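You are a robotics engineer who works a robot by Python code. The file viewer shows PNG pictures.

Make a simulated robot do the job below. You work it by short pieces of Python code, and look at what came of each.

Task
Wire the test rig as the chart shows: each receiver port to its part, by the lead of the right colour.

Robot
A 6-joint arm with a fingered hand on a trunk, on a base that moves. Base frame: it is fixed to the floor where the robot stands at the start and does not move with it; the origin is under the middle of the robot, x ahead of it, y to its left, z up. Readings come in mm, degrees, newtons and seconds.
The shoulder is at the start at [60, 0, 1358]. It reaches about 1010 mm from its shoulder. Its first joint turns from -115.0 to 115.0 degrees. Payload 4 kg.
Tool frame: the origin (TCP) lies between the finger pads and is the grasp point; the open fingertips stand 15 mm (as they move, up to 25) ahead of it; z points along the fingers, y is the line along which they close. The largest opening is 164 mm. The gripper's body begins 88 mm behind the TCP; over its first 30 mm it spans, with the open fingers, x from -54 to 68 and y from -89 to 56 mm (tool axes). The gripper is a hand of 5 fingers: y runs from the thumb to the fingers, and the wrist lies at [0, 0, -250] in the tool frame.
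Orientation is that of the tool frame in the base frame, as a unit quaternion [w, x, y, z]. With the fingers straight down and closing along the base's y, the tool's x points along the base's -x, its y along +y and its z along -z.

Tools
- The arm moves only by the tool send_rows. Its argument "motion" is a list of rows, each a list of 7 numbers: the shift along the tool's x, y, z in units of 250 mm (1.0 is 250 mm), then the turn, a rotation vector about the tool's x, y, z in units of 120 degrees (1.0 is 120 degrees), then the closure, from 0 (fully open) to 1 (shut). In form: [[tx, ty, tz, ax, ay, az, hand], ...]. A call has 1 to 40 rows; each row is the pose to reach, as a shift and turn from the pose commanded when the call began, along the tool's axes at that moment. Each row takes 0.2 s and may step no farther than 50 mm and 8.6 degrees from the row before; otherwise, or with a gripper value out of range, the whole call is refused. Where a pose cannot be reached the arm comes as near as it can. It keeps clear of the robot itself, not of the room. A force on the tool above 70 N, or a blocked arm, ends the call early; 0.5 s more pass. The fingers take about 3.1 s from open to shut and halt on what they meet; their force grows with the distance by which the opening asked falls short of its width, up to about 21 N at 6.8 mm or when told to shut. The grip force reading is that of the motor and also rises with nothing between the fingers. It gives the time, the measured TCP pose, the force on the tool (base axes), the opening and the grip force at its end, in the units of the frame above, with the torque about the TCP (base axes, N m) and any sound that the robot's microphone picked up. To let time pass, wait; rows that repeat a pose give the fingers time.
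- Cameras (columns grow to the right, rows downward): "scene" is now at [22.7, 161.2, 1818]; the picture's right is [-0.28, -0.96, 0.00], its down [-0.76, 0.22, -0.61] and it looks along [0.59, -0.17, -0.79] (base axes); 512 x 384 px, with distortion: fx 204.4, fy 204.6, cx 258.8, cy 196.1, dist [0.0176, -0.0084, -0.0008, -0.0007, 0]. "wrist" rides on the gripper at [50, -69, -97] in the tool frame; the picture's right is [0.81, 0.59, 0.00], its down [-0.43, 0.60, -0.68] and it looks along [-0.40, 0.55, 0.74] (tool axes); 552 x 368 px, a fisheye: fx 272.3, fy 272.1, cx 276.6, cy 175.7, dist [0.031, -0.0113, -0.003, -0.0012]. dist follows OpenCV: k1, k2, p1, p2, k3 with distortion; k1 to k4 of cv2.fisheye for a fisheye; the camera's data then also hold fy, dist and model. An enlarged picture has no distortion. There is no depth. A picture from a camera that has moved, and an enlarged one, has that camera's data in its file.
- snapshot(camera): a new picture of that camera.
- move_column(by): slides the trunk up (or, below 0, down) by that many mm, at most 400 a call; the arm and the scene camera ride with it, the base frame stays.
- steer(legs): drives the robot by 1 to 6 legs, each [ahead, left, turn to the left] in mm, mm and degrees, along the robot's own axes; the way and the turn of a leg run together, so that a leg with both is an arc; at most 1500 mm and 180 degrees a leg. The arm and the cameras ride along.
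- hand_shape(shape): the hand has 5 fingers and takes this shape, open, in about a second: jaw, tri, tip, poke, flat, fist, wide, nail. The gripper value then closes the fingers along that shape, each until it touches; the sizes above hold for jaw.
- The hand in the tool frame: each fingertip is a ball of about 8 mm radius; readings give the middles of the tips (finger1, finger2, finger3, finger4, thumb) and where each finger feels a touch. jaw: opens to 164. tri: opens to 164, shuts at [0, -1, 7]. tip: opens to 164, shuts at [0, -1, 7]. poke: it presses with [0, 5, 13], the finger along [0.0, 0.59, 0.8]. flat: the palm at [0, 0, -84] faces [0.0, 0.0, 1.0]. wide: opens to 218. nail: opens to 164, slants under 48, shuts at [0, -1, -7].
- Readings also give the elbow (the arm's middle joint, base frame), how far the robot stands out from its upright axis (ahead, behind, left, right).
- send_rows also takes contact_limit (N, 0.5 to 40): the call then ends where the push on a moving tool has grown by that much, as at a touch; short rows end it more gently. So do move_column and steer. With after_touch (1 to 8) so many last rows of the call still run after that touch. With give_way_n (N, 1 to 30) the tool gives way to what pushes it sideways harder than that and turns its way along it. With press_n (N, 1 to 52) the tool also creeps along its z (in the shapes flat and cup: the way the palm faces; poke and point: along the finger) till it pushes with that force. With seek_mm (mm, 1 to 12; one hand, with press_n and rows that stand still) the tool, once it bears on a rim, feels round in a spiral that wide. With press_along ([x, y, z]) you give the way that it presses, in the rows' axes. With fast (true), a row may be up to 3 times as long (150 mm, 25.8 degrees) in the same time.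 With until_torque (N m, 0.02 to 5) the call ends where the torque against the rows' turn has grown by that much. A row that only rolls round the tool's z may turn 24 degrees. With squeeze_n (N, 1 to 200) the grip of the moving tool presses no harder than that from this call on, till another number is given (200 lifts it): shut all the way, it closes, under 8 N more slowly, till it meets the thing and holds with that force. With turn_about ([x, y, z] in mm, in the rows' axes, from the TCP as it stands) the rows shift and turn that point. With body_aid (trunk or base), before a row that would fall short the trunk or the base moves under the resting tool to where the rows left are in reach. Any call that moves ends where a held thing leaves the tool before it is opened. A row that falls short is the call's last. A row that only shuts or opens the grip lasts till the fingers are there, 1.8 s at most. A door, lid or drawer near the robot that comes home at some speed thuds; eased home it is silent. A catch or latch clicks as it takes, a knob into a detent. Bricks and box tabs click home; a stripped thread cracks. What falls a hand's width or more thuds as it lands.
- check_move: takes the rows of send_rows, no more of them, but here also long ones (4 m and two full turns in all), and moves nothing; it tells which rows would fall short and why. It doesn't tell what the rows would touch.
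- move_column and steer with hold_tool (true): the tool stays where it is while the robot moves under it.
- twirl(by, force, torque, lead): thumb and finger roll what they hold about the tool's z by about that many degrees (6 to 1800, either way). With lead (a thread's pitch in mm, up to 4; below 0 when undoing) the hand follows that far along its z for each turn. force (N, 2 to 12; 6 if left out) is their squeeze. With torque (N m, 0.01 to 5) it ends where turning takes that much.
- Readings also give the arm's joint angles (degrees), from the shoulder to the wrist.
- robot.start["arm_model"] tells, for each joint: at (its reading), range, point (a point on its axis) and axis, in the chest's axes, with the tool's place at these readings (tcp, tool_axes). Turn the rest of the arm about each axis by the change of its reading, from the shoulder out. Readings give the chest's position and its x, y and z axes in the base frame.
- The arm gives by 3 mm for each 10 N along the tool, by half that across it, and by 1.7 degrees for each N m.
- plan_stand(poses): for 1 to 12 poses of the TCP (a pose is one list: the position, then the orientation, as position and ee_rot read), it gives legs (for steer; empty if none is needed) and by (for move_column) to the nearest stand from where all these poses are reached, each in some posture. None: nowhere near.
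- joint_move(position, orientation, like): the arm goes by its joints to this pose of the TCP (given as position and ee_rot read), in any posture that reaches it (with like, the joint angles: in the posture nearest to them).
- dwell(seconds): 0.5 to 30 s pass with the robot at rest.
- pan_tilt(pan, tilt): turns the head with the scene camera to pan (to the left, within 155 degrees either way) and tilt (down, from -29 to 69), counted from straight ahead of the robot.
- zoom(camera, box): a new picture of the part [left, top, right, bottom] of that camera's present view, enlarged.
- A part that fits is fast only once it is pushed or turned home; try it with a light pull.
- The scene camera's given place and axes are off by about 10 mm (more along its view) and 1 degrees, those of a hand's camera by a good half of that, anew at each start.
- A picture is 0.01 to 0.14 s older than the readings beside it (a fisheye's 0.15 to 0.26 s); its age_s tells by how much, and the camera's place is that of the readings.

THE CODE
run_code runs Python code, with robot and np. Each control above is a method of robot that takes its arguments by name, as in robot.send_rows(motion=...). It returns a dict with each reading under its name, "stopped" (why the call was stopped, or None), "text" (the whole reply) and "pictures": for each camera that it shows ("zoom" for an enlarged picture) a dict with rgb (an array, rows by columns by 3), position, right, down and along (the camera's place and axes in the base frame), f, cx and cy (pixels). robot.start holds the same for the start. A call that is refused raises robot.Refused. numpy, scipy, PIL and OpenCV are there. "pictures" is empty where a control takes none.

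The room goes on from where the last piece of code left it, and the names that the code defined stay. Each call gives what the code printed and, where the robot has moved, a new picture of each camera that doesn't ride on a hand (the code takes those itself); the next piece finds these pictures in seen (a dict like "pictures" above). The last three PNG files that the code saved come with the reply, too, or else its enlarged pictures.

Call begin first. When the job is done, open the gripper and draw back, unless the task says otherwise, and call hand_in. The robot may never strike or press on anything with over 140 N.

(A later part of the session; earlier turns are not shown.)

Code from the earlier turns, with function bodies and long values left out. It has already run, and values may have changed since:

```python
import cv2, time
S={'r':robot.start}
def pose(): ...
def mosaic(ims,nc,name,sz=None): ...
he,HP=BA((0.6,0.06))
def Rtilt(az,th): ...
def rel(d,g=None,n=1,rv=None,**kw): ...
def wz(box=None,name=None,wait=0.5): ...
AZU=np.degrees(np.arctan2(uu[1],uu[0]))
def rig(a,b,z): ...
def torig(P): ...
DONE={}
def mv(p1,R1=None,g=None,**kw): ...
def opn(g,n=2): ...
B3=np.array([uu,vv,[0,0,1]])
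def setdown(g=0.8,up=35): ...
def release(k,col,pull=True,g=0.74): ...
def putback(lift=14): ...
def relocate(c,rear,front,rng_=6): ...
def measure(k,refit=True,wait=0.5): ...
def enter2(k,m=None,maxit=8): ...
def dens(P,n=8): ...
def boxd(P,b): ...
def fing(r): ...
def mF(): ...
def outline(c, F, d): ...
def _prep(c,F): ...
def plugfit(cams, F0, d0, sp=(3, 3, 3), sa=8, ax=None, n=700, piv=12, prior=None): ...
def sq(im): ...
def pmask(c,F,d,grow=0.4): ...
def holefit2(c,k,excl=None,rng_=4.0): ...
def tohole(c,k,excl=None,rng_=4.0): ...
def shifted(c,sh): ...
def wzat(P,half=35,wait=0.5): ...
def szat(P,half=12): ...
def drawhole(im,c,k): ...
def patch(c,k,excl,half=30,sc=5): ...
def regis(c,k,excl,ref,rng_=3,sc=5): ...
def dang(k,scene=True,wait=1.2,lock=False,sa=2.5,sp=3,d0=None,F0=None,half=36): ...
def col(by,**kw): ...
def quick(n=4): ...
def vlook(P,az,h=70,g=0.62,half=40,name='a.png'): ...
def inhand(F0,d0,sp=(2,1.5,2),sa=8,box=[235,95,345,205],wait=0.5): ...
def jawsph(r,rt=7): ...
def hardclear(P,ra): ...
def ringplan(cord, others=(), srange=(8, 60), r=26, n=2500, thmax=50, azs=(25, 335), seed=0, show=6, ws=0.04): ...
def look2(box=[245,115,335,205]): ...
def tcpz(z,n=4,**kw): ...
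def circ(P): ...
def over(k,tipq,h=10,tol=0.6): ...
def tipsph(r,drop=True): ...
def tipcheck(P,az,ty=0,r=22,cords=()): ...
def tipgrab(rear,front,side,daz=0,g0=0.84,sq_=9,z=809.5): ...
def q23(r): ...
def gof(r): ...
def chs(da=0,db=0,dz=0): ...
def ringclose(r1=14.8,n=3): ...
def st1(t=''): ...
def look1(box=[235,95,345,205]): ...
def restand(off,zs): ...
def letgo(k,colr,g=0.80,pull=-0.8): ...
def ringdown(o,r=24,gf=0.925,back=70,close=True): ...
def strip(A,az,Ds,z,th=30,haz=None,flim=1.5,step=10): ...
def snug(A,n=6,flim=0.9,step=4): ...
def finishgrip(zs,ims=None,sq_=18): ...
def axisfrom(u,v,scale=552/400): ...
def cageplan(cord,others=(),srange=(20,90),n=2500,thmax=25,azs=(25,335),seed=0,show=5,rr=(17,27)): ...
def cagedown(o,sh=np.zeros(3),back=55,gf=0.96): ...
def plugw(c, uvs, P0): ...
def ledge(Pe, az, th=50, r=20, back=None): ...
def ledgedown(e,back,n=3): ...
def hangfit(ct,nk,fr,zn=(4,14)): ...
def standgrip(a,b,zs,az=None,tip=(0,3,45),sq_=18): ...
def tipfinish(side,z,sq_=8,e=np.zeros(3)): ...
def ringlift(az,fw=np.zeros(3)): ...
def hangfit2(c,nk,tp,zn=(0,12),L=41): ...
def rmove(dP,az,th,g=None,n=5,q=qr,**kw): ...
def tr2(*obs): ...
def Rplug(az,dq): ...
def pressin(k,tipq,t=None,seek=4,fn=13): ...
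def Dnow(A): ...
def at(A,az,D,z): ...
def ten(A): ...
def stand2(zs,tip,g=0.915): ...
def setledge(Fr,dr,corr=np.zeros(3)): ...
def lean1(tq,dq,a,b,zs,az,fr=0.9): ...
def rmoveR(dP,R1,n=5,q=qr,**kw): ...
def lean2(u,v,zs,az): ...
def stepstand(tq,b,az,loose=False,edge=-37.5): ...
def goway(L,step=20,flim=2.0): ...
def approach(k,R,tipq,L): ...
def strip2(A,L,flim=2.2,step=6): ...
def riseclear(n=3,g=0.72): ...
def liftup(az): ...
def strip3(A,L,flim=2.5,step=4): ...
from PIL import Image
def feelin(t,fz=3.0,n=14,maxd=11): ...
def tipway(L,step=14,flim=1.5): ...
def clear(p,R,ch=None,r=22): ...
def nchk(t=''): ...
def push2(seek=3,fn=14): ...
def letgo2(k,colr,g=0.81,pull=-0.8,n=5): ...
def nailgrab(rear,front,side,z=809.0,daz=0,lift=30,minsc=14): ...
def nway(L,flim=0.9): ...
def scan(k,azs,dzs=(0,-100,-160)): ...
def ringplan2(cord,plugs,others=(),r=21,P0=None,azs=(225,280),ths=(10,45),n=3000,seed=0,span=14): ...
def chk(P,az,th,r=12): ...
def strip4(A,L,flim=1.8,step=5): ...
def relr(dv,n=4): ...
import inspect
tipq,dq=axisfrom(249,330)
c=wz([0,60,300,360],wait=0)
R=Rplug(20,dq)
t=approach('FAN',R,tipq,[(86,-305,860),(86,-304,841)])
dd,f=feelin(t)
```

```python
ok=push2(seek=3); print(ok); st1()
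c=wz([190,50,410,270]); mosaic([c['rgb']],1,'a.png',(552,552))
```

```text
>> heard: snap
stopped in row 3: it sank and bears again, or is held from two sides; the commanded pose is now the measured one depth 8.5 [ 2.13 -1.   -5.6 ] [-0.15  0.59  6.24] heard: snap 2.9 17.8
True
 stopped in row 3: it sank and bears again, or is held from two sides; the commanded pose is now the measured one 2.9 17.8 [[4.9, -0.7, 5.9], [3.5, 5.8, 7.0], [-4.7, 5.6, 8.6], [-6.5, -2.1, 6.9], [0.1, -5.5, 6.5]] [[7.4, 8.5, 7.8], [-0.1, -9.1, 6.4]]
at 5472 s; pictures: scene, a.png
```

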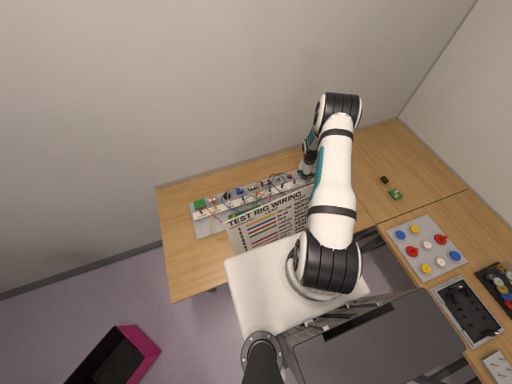

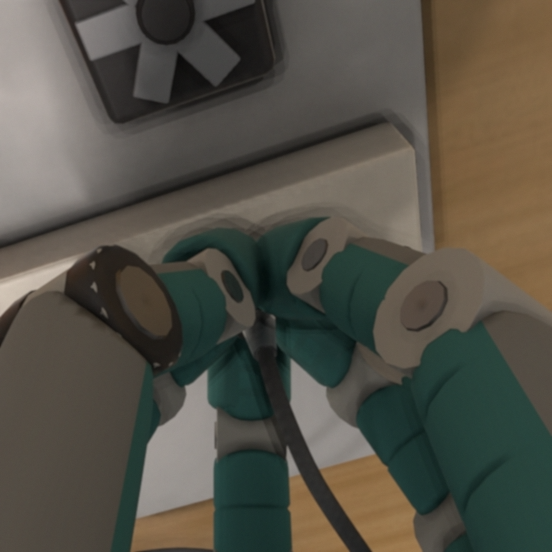

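```python
letgo2('FAN','grey',g=0.81); print(DONE)
```

```text
pull [-0.64  1.38 -2.62] tcp z 851.5 None
open [-0.09 -0.25 -0.37] None
None [ 0.21 -0.12 -0.25] None None
None [-0.29 -0.03 -0.06] None None
None [ 0.05 -0.31 -0.16] None None
None [ 0.37 -0.07  0.33] None None
None [0.5  0.04 0.21] None None
{'5': 'white', 'BATTERY': 'red', '3': 'red', 'HORN': 'white', 'SERVO': 'blue', '2': 'blue', 'WINCH': 'green', '4': 'green', 'MOTOR': 'yellow', '1': 'yellow', '6': 'purple', 'BEACON': 'purple', '7': 'orange', 'LAMPS': 'orange', '9': 'black', 'SWITCH': 'black', '8': 'grey', 'FAN': 'grey'}
at 5488 s; pictures: scene, a.png
```

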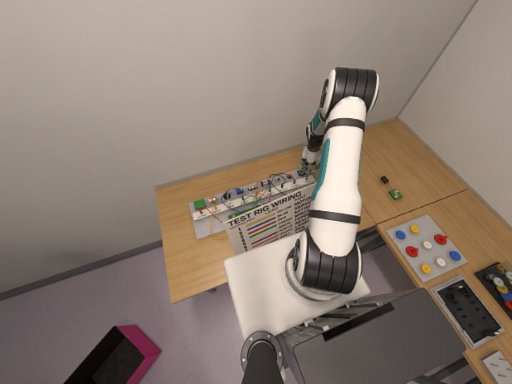

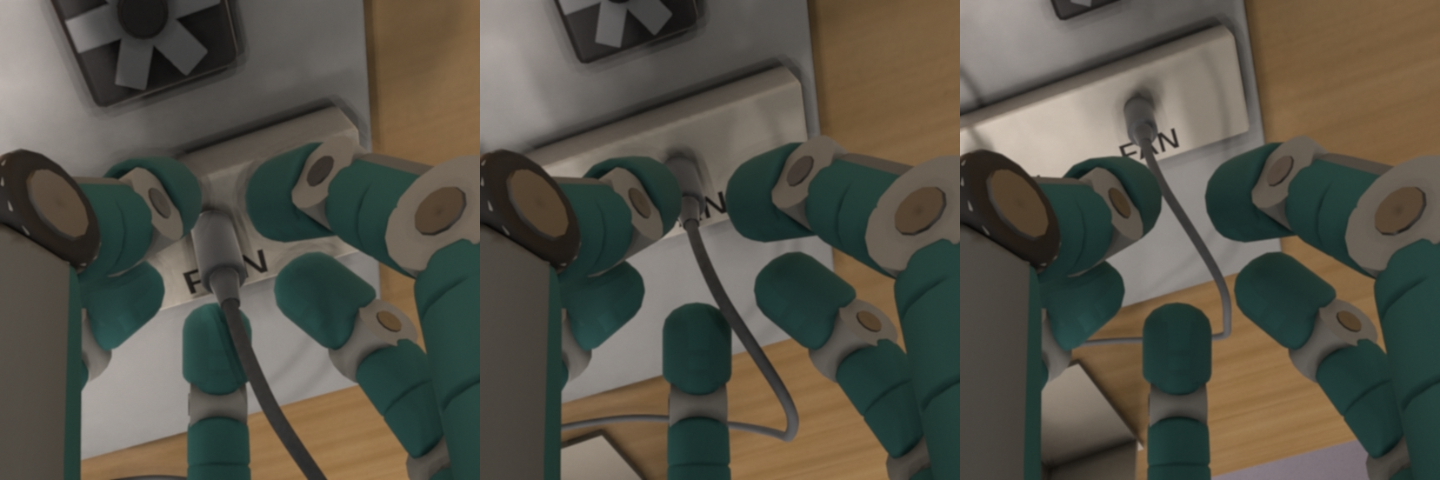

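```python
riseclear(2)
print(torig(pose()[0]))
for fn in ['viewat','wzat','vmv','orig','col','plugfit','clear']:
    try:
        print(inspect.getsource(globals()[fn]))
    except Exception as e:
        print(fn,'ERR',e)
print({k:torig(v).round(1).tolist() for k,v in HP.items()})
c=robot.snapshot(camera='wrist')['pictures']['wrist']; Image.fromarray(c['rgb']).resize((1104,736)).save('a.png')
```

```text
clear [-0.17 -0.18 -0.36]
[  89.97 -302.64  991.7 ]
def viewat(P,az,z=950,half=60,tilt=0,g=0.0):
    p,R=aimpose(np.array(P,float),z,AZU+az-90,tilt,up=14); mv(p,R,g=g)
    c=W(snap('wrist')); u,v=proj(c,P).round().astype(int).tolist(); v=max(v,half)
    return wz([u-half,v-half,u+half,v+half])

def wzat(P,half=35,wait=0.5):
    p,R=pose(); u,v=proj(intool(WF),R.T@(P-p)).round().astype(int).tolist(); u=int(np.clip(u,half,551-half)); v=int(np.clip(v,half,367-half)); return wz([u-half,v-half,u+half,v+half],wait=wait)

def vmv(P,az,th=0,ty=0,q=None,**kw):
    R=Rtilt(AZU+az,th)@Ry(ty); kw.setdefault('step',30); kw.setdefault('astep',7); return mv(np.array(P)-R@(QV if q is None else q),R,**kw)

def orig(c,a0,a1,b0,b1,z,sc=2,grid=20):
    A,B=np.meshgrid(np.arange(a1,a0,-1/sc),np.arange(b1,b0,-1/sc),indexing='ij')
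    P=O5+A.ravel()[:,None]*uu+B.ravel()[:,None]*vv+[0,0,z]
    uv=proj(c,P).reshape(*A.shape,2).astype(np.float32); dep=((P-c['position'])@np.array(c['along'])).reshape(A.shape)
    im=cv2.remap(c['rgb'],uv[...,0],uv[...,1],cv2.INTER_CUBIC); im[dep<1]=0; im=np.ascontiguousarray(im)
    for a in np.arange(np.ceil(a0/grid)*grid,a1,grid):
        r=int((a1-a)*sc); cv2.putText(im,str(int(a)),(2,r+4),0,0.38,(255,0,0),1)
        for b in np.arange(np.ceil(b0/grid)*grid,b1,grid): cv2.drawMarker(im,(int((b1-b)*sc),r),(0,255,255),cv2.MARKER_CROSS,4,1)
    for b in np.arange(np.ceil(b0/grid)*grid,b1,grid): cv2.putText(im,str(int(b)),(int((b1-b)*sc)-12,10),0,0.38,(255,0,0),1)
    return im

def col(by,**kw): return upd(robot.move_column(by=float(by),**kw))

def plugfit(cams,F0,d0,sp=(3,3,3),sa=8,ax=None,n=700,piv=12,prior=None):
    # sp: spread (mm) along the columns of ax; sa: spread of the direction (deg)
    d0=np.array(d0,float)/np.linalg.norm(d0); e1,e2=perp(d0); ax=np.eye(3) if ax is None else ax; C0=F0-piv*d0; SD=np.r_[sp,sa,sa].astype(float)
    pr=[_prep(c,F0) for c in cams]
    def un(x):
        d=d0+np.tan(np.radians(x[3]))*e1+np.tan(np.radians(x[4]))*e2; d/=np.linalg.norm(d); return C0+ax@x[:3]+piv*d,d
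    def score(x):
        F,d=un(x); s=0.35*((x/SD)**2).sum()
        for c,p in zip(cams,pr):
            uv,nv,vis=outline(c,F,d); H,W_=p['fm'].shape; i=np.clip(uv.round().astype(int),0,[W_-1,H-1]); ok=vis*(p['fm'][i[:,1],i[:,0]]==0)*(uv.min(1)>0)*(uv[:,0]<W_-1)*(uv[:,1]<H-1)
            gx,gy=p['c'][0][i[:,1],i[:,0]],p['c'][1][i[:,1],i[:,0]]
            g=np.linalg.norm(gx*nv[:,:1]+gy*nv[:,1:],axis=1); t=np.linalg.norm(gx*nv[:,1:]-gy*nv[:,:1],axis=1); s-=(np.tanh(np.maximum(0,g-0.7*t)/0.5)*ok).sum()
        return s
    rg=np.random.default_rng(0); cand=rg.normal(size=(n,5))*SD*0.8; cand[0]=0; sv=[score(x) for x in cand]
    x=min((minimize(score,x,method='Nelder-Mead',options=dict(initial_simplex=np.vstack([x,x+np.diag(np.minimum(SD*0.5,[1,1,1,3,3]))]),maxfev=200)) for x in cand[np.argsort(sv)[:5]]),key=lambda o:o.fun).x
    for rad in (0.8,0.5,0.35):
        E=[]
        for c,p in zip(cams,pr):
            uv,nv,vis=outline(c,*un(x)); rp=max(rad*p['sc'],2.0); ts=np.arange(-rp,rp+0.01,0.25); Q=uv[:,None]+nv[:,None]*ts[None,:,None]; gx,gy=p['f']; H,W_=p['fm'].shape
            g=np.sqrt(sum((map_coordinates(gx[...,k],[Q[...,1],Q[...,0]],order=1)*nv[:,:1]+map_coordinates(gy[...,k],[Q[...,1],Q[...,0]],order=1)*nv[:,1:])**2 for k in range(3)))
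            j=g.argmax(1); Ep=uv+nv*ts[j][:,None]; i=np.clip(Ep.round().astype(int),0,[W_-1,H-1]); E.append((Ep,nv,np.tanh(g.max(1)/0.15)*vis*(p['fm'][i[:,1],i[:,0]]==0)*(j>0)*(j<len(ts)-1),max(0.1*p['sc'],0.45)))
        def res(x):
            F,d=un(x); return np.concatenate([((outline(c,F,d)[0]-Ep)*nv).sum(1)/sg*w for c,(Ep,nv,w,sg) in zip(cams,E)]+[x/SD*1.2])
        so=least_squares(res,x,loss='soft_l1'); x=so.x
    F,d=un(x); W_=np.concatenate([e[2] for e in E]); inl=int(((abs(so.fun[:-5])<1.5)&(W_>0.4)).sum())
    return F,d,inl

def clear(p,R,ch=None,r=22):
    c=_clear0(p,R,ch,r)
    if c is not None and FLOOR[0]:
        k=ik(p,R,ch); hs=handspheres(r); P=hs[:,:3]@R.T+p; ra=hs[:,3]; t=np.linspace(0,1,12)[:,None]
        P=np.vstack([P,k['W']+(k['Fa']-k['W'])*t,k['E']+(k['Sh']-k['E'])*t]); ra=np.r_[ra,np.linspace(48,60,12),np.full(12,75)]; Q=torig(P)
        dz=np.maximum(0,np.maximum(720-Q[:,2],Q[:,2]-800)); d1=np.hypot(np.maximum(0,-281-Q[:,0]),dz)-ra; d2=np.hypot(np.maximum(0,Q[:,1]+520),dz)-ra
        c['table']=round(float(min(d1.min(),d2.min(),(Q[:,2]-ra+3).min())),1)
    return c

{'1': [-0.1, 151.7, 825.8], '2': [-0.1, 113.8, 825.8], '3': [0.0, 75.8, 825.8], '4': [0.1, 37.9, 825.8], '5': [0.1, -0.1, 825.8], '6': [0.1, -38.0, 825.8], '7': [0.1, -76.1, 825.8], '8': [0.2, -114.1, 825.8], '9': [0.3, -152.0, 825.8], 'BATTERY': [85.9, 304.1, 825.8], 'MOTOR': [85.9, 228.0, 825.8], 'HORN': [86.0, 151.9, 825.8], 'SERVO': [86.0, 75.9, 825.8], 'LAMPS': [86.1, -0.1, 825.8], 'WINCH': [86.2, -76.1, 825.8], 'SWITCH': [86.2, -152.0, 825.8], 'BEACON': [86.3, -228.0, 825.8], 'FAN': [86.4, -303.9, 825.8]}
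at 5493 s; pictures: scene, a.png
```

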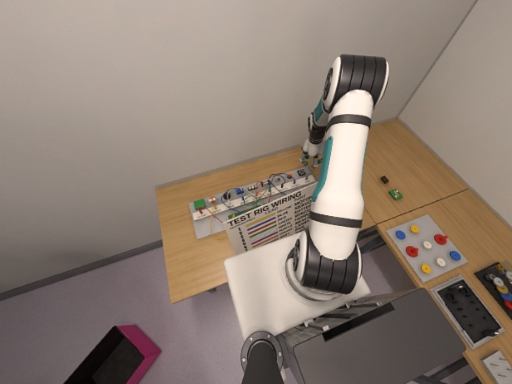

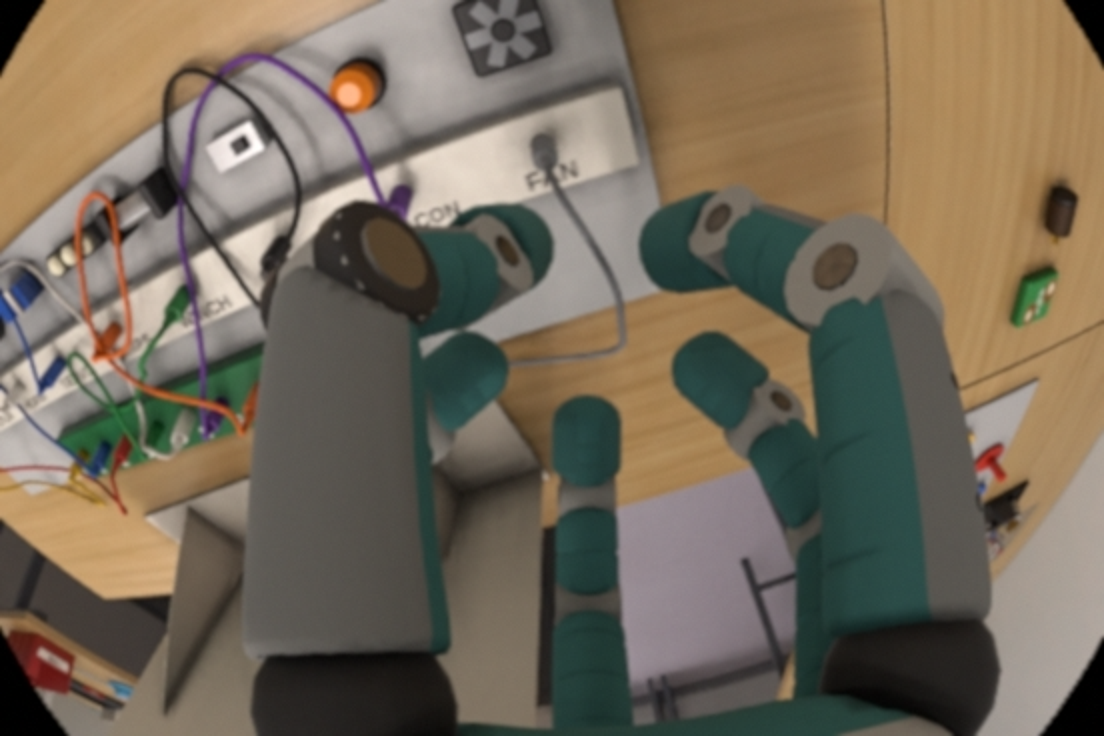

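```python
S['heard']=None
r=rel([0,0,70],n=6,contact_limit=3); print(r['stopped'],mF())
for P,az in [((70,-200,1065),30),((70,-60,1065),45),((70,60,1065),60),((70,200,1065),70)]:
    print(P,az,clear(rig(*P),Rtilt(AZU+az,0),chs(dz=0),r=40))
```

```text
None [ 0.04 -0.01  0.01]
(70, -200, 1065) 30 {'q': array([ 24.,  37., 106.,   0.,  37., 126.]), 'm': 41.0, 'chart': 82.0, 'wall': 176.0, 'table': 250.0}
(70, -60, 1065) 45 {'q': array([  8.,  32., 114.,   0.,  34., 127.]), 'm': 33.1, 'chart': 93.0, 'wall': 177.0, 'table': 250.0}
(70, 60, 1065) 60 {'q': array([ -6.,  32., 114.,   0.,  34., 126.]), 'm': 32.6, 'chart': 107.0, 'wall': 183.0, 'table': 250.0}
(70, 200, 1065) 70 {'q': array([-22.,  36., 108.,   0.,  37., 132.]), 'm': 39.3, 'chart': 124.0, 'wall': 190.0, 'table': 250.0}
at 5497 s; pictures: scene
```

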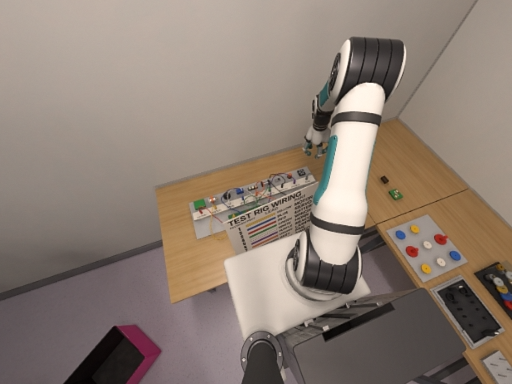

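```python
opn(0.35,3)
VW=[]
def lookall(keys,half=22):
    out=[]
    for k in keys:
        c=wzat(HP[k]+[0,0,12],half,0); im=np.ascontiguousarray(c['rgb'].copy()); cv2.putText(im,k,(10,40),0,1.3,(255,0,0),3); out.append(im); VW.append((k,c))
    return out
r=mv(rig(60,-170,1070),Rtilt(AZU+30,0),step=20); print(r['stopped'],mF(),S['heard'])
c=robot.snapshot(camera='wrist')['pictures']['wrist']; Image.fromarray(c['rgb']).resize((1104,736)).save('a.png')
```

```text
None [-0.34 -0.29  0.02] None
at 5501 s; pictures: scene, a.png
```

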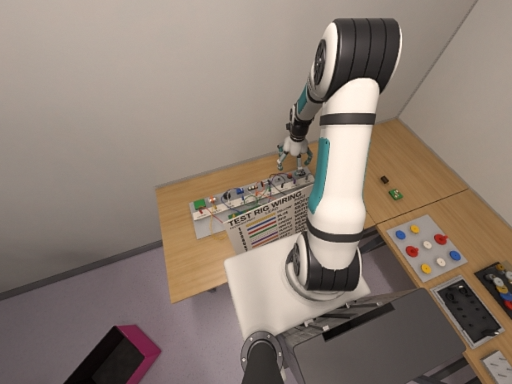

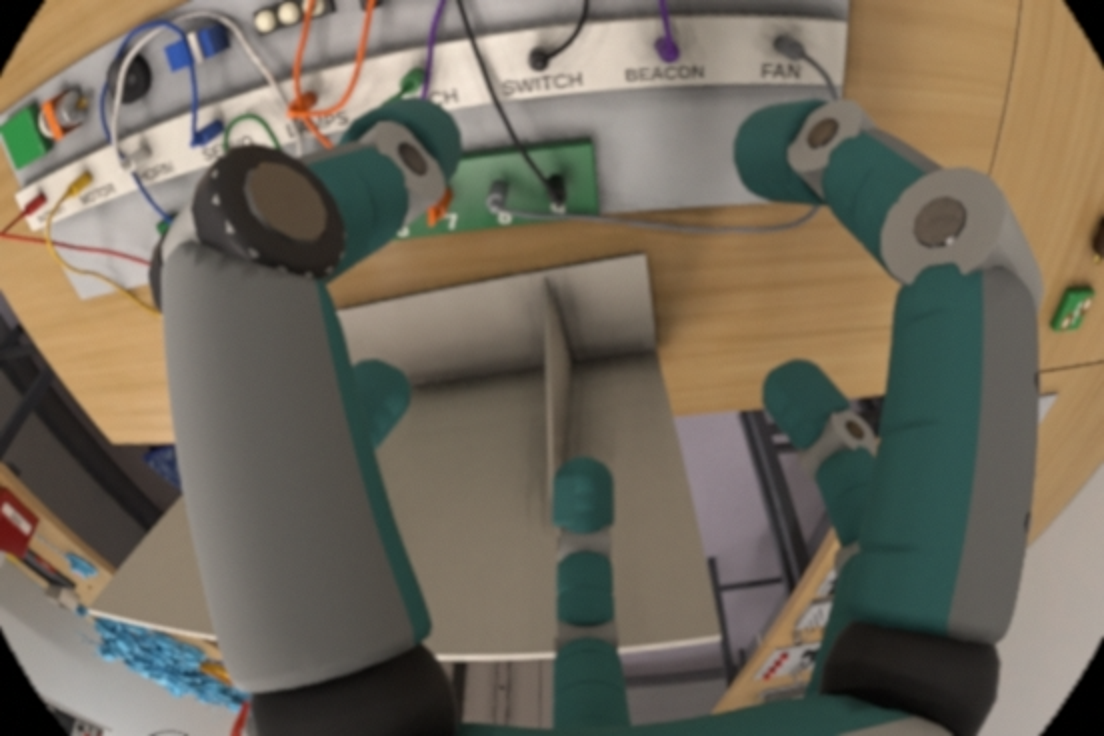

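```python
ims=lookall(['FAN','BEACON','SWITCH','WINCH','9','8','7','LAMPS'],23)
mosaic(ims,4,'a.png',(380,380))
r=mv(rig(70,-10,1070),Rtilt(AZU+35,0),step=20); print(r['stopped'],mF(),S['heard'])
ims=lookall(['FAN','BEACON','6','5','4','3','SERVO','HORN'],23)
mosaic(ims,4,'b.png',(380,380))
c=robot.snapshot(camera='wrist')['pictures']['wrist']; Image.fromarray(c['rgb']).resize((1104,736)).save('c.png')
```

```text
None [ 0.22 -0.06  0.  ] None
at 5504 s; pictures: scene, a.png, b.png, c.png
```

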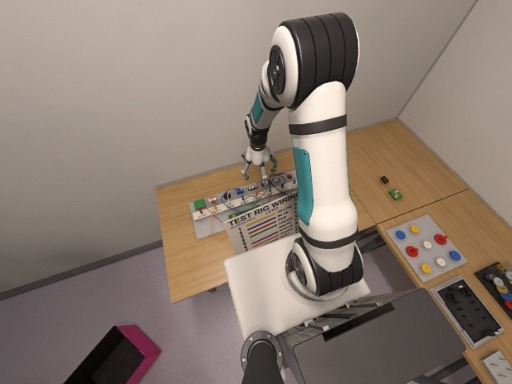

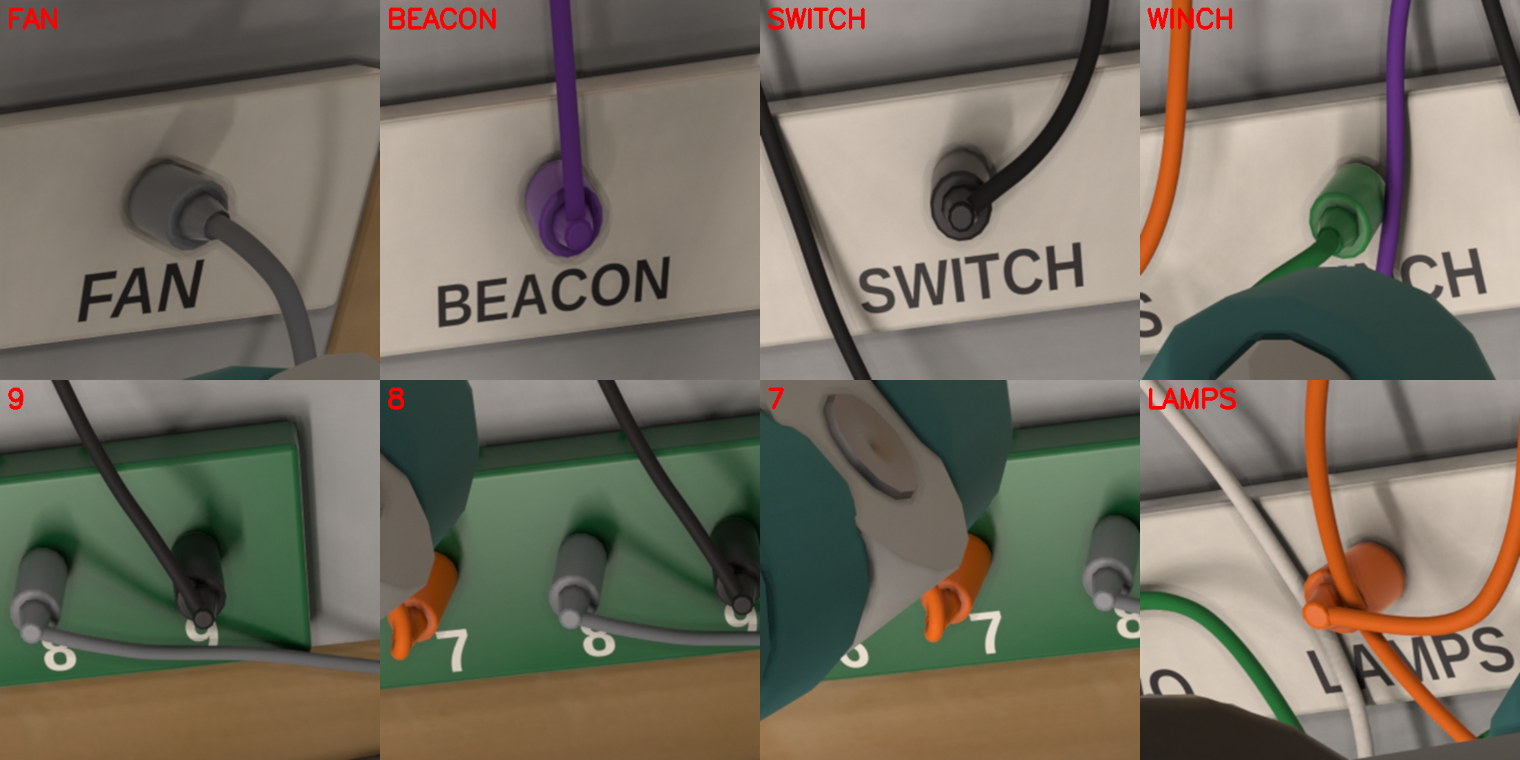

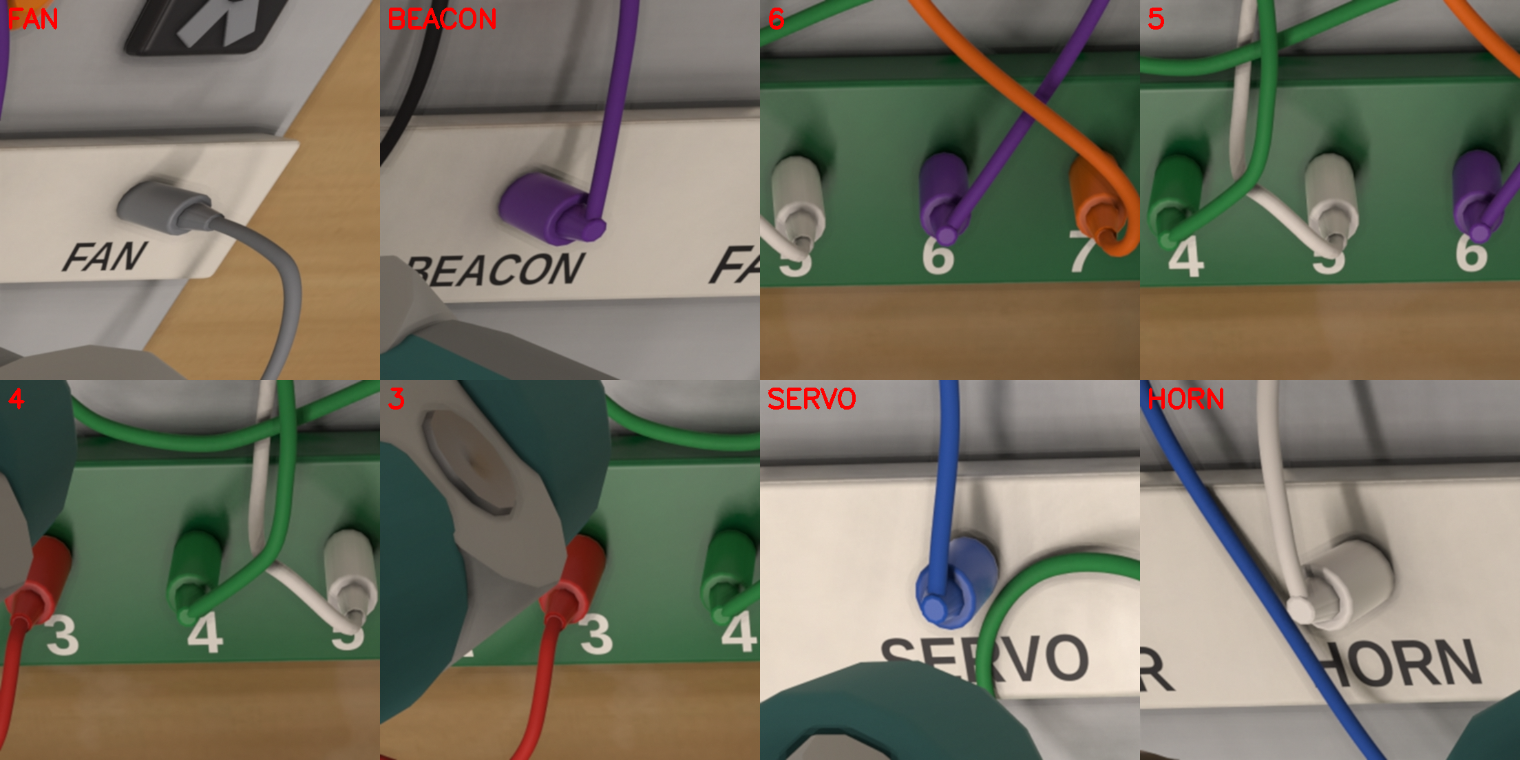

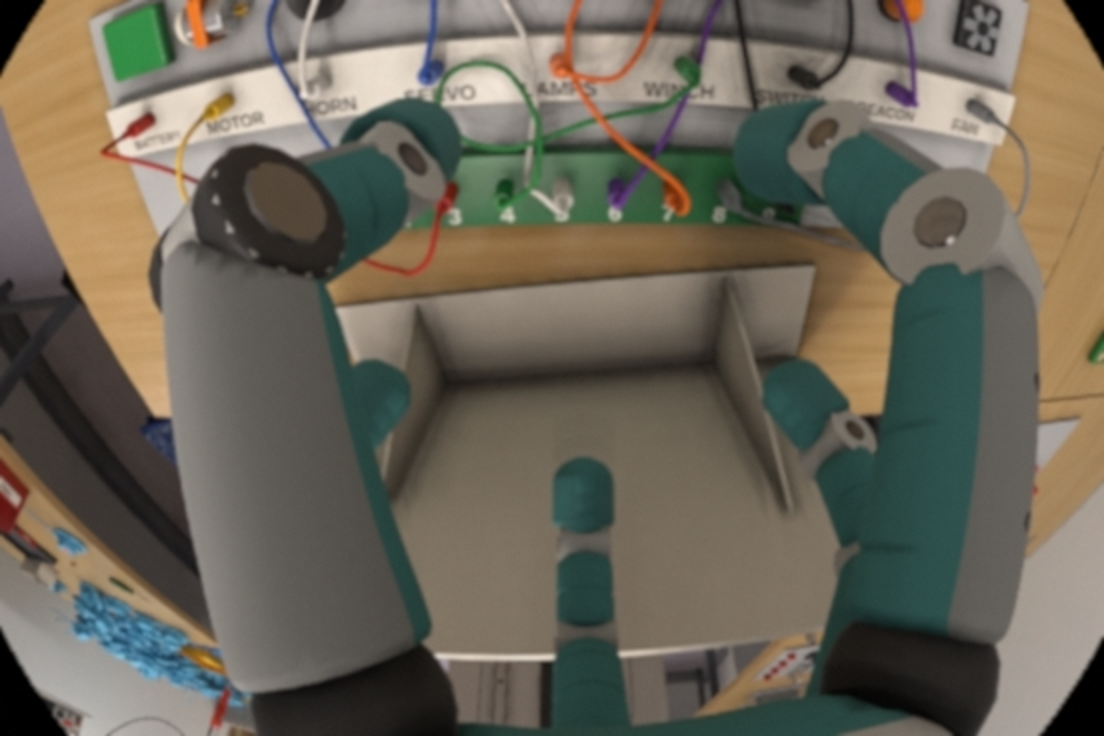

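```python
_=lookall(['SWITCH','WINCH','LAMPS','7','8','MOTOR','BATTERY'],23)
r=mv(rig(70,150,1070),Rtilt(AZU+42,0),step=20); print(r['stopped'],mF(),S['heard'])
ims=lookall(['1','2','3','4','BATTERY','MOTOR','HORN','SERVO'],23)
mosaic(ims,4,'a.png',(380,380))
_=lookall(['LAMPS','WINCH','SWITCH'],23)
c=robot.snapshot(camera='wrist')['pictures']['wrist']; Image.fromarray(c['rgb']).resize((1104,736)).save('c.png')
```

```text
None [ 0.1   0.01 -0.45] None
at 5507 s; pictures: scene, a.png, c.png
```

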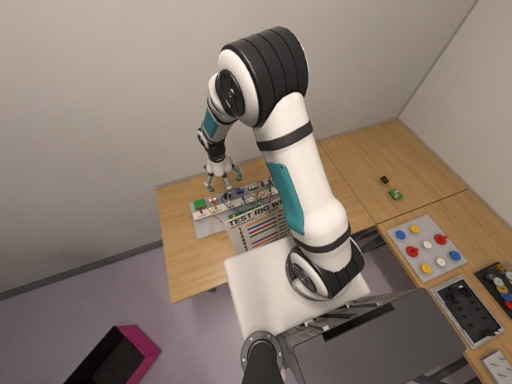

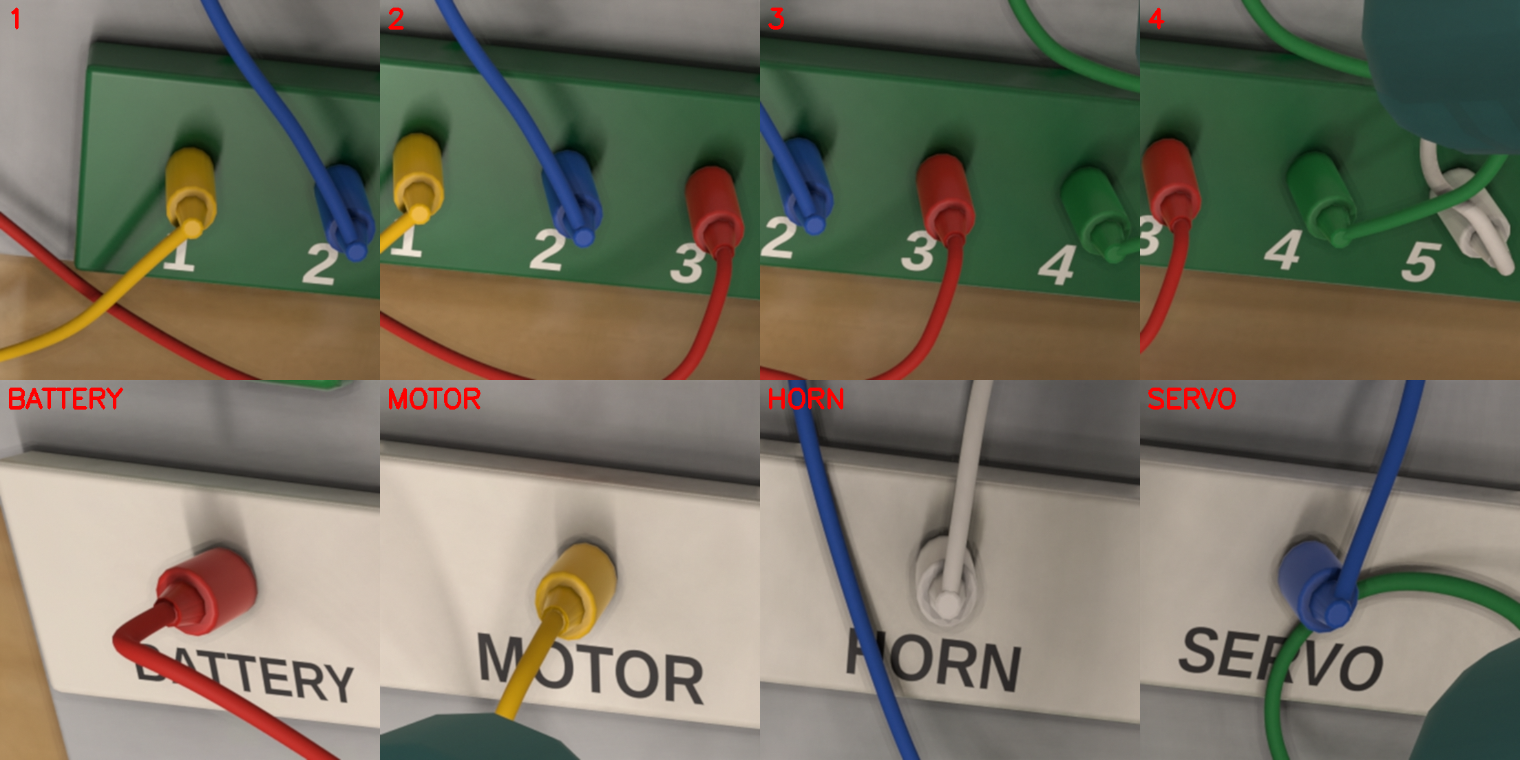

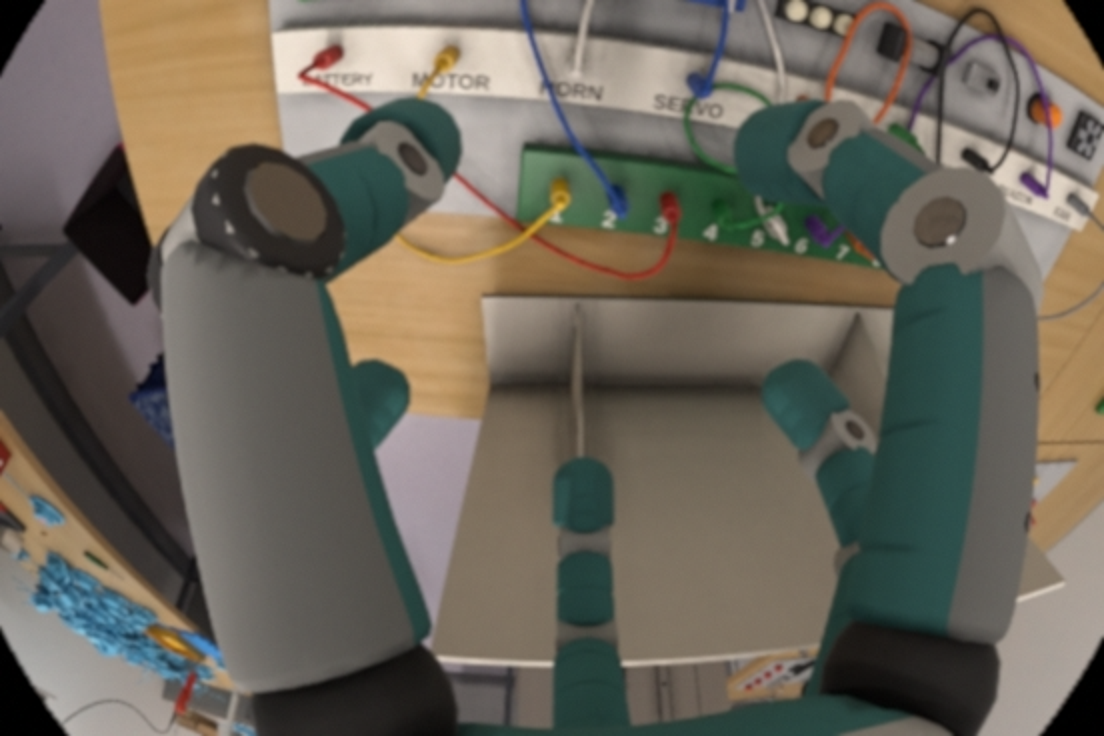

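```python
for k in HP:
    cs=[c for kk,c in VW if kk==k]
    try:
        F,d,inl=plugfit(cs,HP[k].copy(),[0,0,-1],sp=(1.0,1.0,3),sa=3,n=150)
        print(k,len(cs),(B3@(F-HP[k])).round(1),'tilt',np.degrees(np.arccos(-d[2])).round(1),inl)
    except Exception as e: print(k,'ERR',e)
z=robot.zoom(camera='scene',box=[215,170,330,260])['pictures']['zoom']; Image.fromarray(z['rgb']).save('a.png')
```

```text
1 1 [ 2.2 -0.4  2.3] tilt 1.4 29
2 1 [ 2.  -0.4  2.3] tilt 3.9 32
3 2 [-0.4 -1.  -2.5] tilt 4.7 27
4 2 [-0.8 -2.  -2.4] tilt 1.5 33
5 1 [ 3.2 -2.4  8.2] tilt 2.7 31
6 1 [ 1.2 -1.4  3. ] tilt 3.0 28
7 2 [ 0.  -1.4  1.7] tilt 5.1 27
8 2 [ 0.2 -1.5  0.7] tilt 0.8 46
9 1 [-0.6 -1.9  0.3] tilt 2.5 19
BATTERY 2 [-0.3 -0.4 -4.1] tilt 4.4 40
MOTOR 2 [-0.8 -0.2 -3.4] tilt 4.0 36
HORN 2 [-0.3 -1.3 -2.8] tilt 1.2 29
SERVO 2 [-0.8 -1.7 -3.5] tilt 1.3 26
LAMPS 3 [-0.7 -1.  -2.3] tilt 2.2 27
WINCH 3 [ 0.2 -1.8  0.8] tilt 4.6 35
SWITCH 3 [-0.  -1.7 -1.5] tilt 2.6 51
BEACON 2 [-0.3 -0.3  1.9] tilt 1.8 35
FAN 2 [-0.2  0.6  1.9] tilt 1.6 45
at 5507 s; pictures: a.png
```

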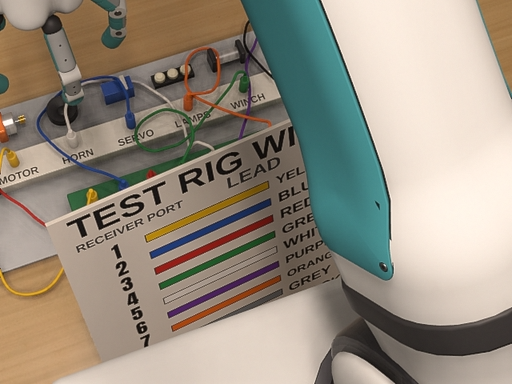

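```python
def relcheck(keys,name,half=15):
    out=[];ims=[]
    for k in keys:
        c=wzat(HP[k]+[0,0,12],half,0)
        F,d,inl=plugfit([c],HP[k].copy(),[0,0,-1],sp=(2.0,2.0,2),sa=1.5,n=250)
        C=F-12*d; o=np.array(c['position']); r_=C-o; X=o+r_*((HP[k][2]+12-o[2])/r_[2]); e=(B3@(X-HP[k]))[:2]; h=(B3@r_)[:2]; tn=np.linalg.norm(h)/abs(r_[2]); h/=np.linalg.norm(h)
        print(k,'view',round(np.degrees(np.arctan(tn))),'apparent rise',round(float(e@h/tn),1),'side',round(float(e@[-h[1],h[0]]),1),inl)
        im=np.ascontiguousarray(c['rgb'].copy()); cv2.putText(im,k,(10,40),0,1.3,(255,0,0),3); ims.append(im)
    mosaic(ims,4,name,(380,380))
r=mv(rig(150,110,1060),Rtilt(AZU+42,0),step=20); print(r['stopped'],mF(),S['heard'])
c=robot.snapshot(camera='wrist')['pictures']['wrist']; Image.fromarray(c['rgb']).resize((1104,736)).save('c.png')
relcheck(['1','2','3','4','5','6','7','8'],'a.png')
```

```text
None [-0.31  0.49 -0.09] None
1 view 37 apparent rise -2.7 side 0.0 31
2 view 37 apparent rise -1.5 side 1.1 28
3 view 37 apparent rise -0.9 side -0.6 31
4 view 38 apparent rise -2.0 side 0.4 27
5 view 40 apparent rise -0.5 side 1.1 19
6 view 42 apparent rise -1.4 side 0.0 30
7 view 44 apparent rise -1.4 side -0.5 18
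8 view 47 apparent rise -1.2 side 0.7 30
at 5509 s; pictures: scene, c.png, a.png
```

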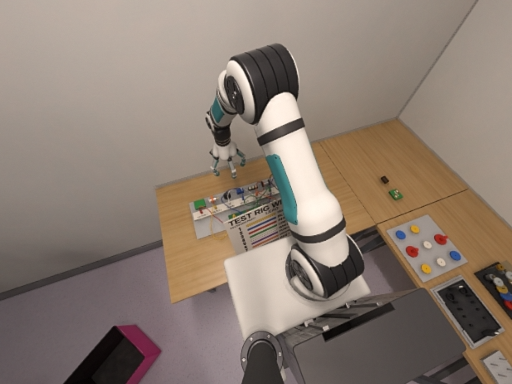

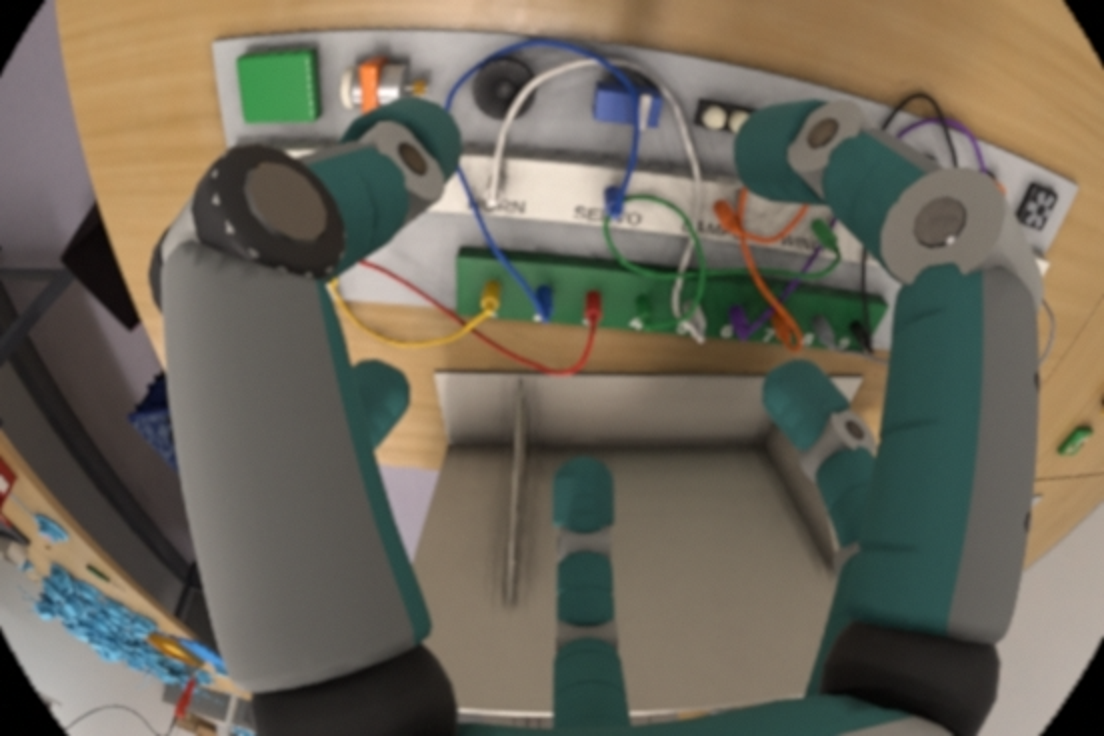

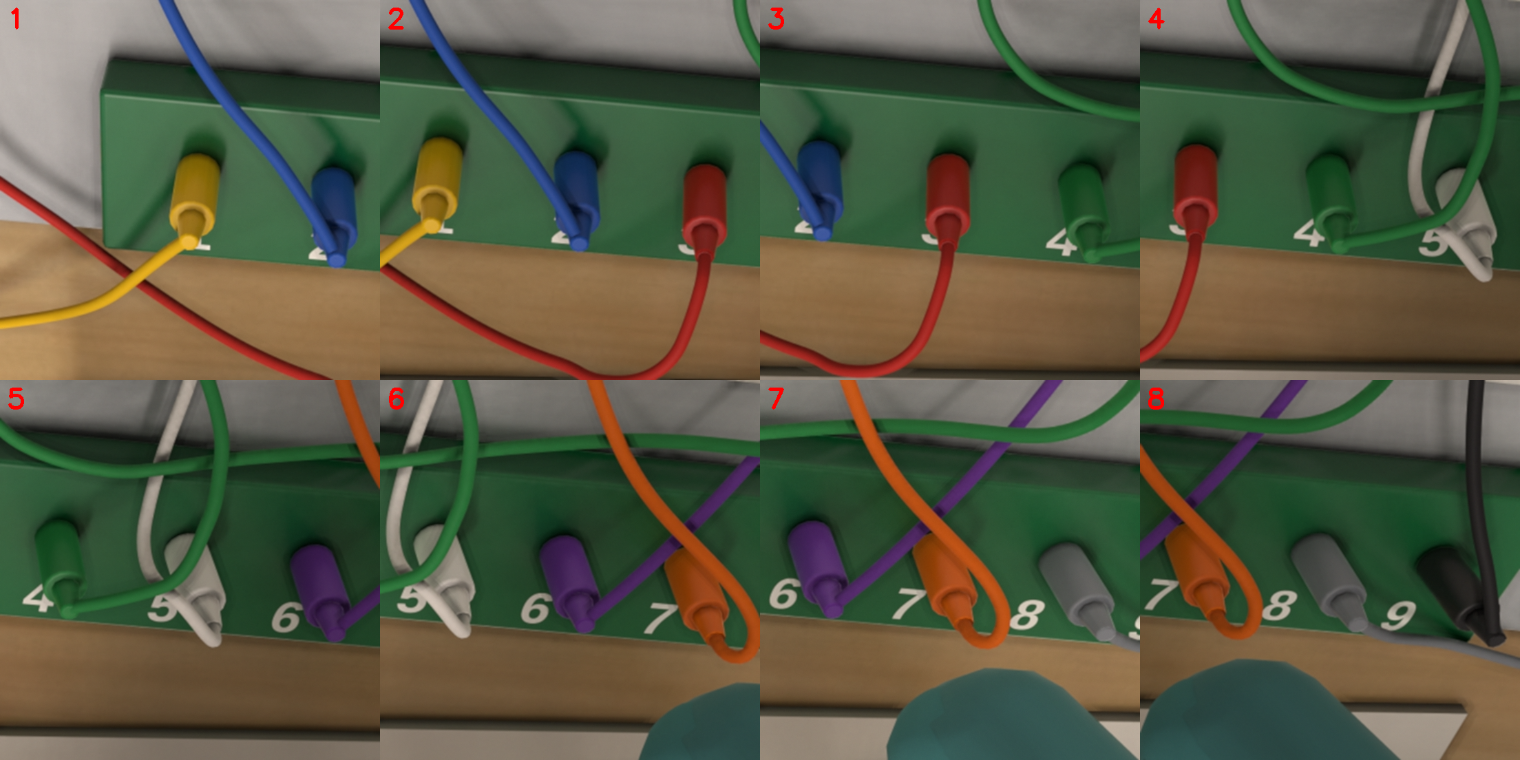

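```python
r=mv(rig(60,150,1060),Rtilt(AZU+30,0),step=20); print(r['stopped'],mF(),S['heard'])
relcheck(['BATTERY','MOTOR','SERVO','LAMPS','WINCH','SWITCH','BEACON','FAN'],'a.png')
r=mv(rig(60,-130,1060),Rtilt(AZU+40,0),step=20); print(r['stopped'],mF(),S['heard'])
relcheck(['BATTERY','MOTOR','HORN','SERVO','LAMPS','9','8','FAN'],'b.png')
c=wzat(rig(145,-152,820),35,0); Image.fromarray(c['rgb']).save('c.png')
```

```text
None [0.09 0.22 0.18] None
BATTERY view 28 apparent rise -3.1 side -0.1 32
MOTOR view 18 apparent rise -1.3 side 0.4 30
SERVO view 17 apparent rise -0.6 side 0.6 23
LAMPS view 27 apparent rise 0.3 side 1.0 21
WINCH view 36 apparent rise 2.3 side 0.5 31
SWITCH view 44 apparent rise -0.1 side 1.0 26
BEACON view 50 apparent rise -1.3 side 0.1 19
FAN view 55 apparent rise -0.8 side 0.1 9
None [ 0.09 -0.39  0.43] None
BATTERY view 53 apparent rise -0.7 side 1.5 31
MOTOR view 48 apparent rise 0.4 side 2.0 33
HORN view 41 apparent rise -0.5 side 1.2 28
SERVO view 32 apparent rise -1.1 side 1.2 20
LAMPS view 22 apparent rise -1.1 side 1.5 19
9 view 25 apparent rise 1.7 side 1.0 19
8 view 25 apparent rise 2.1 side 0.4 21
FAN view 32 apparent rise 0.0 side -0.9 17
at 5515 s; pictures: scene, a.png, b.png, c.png
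```

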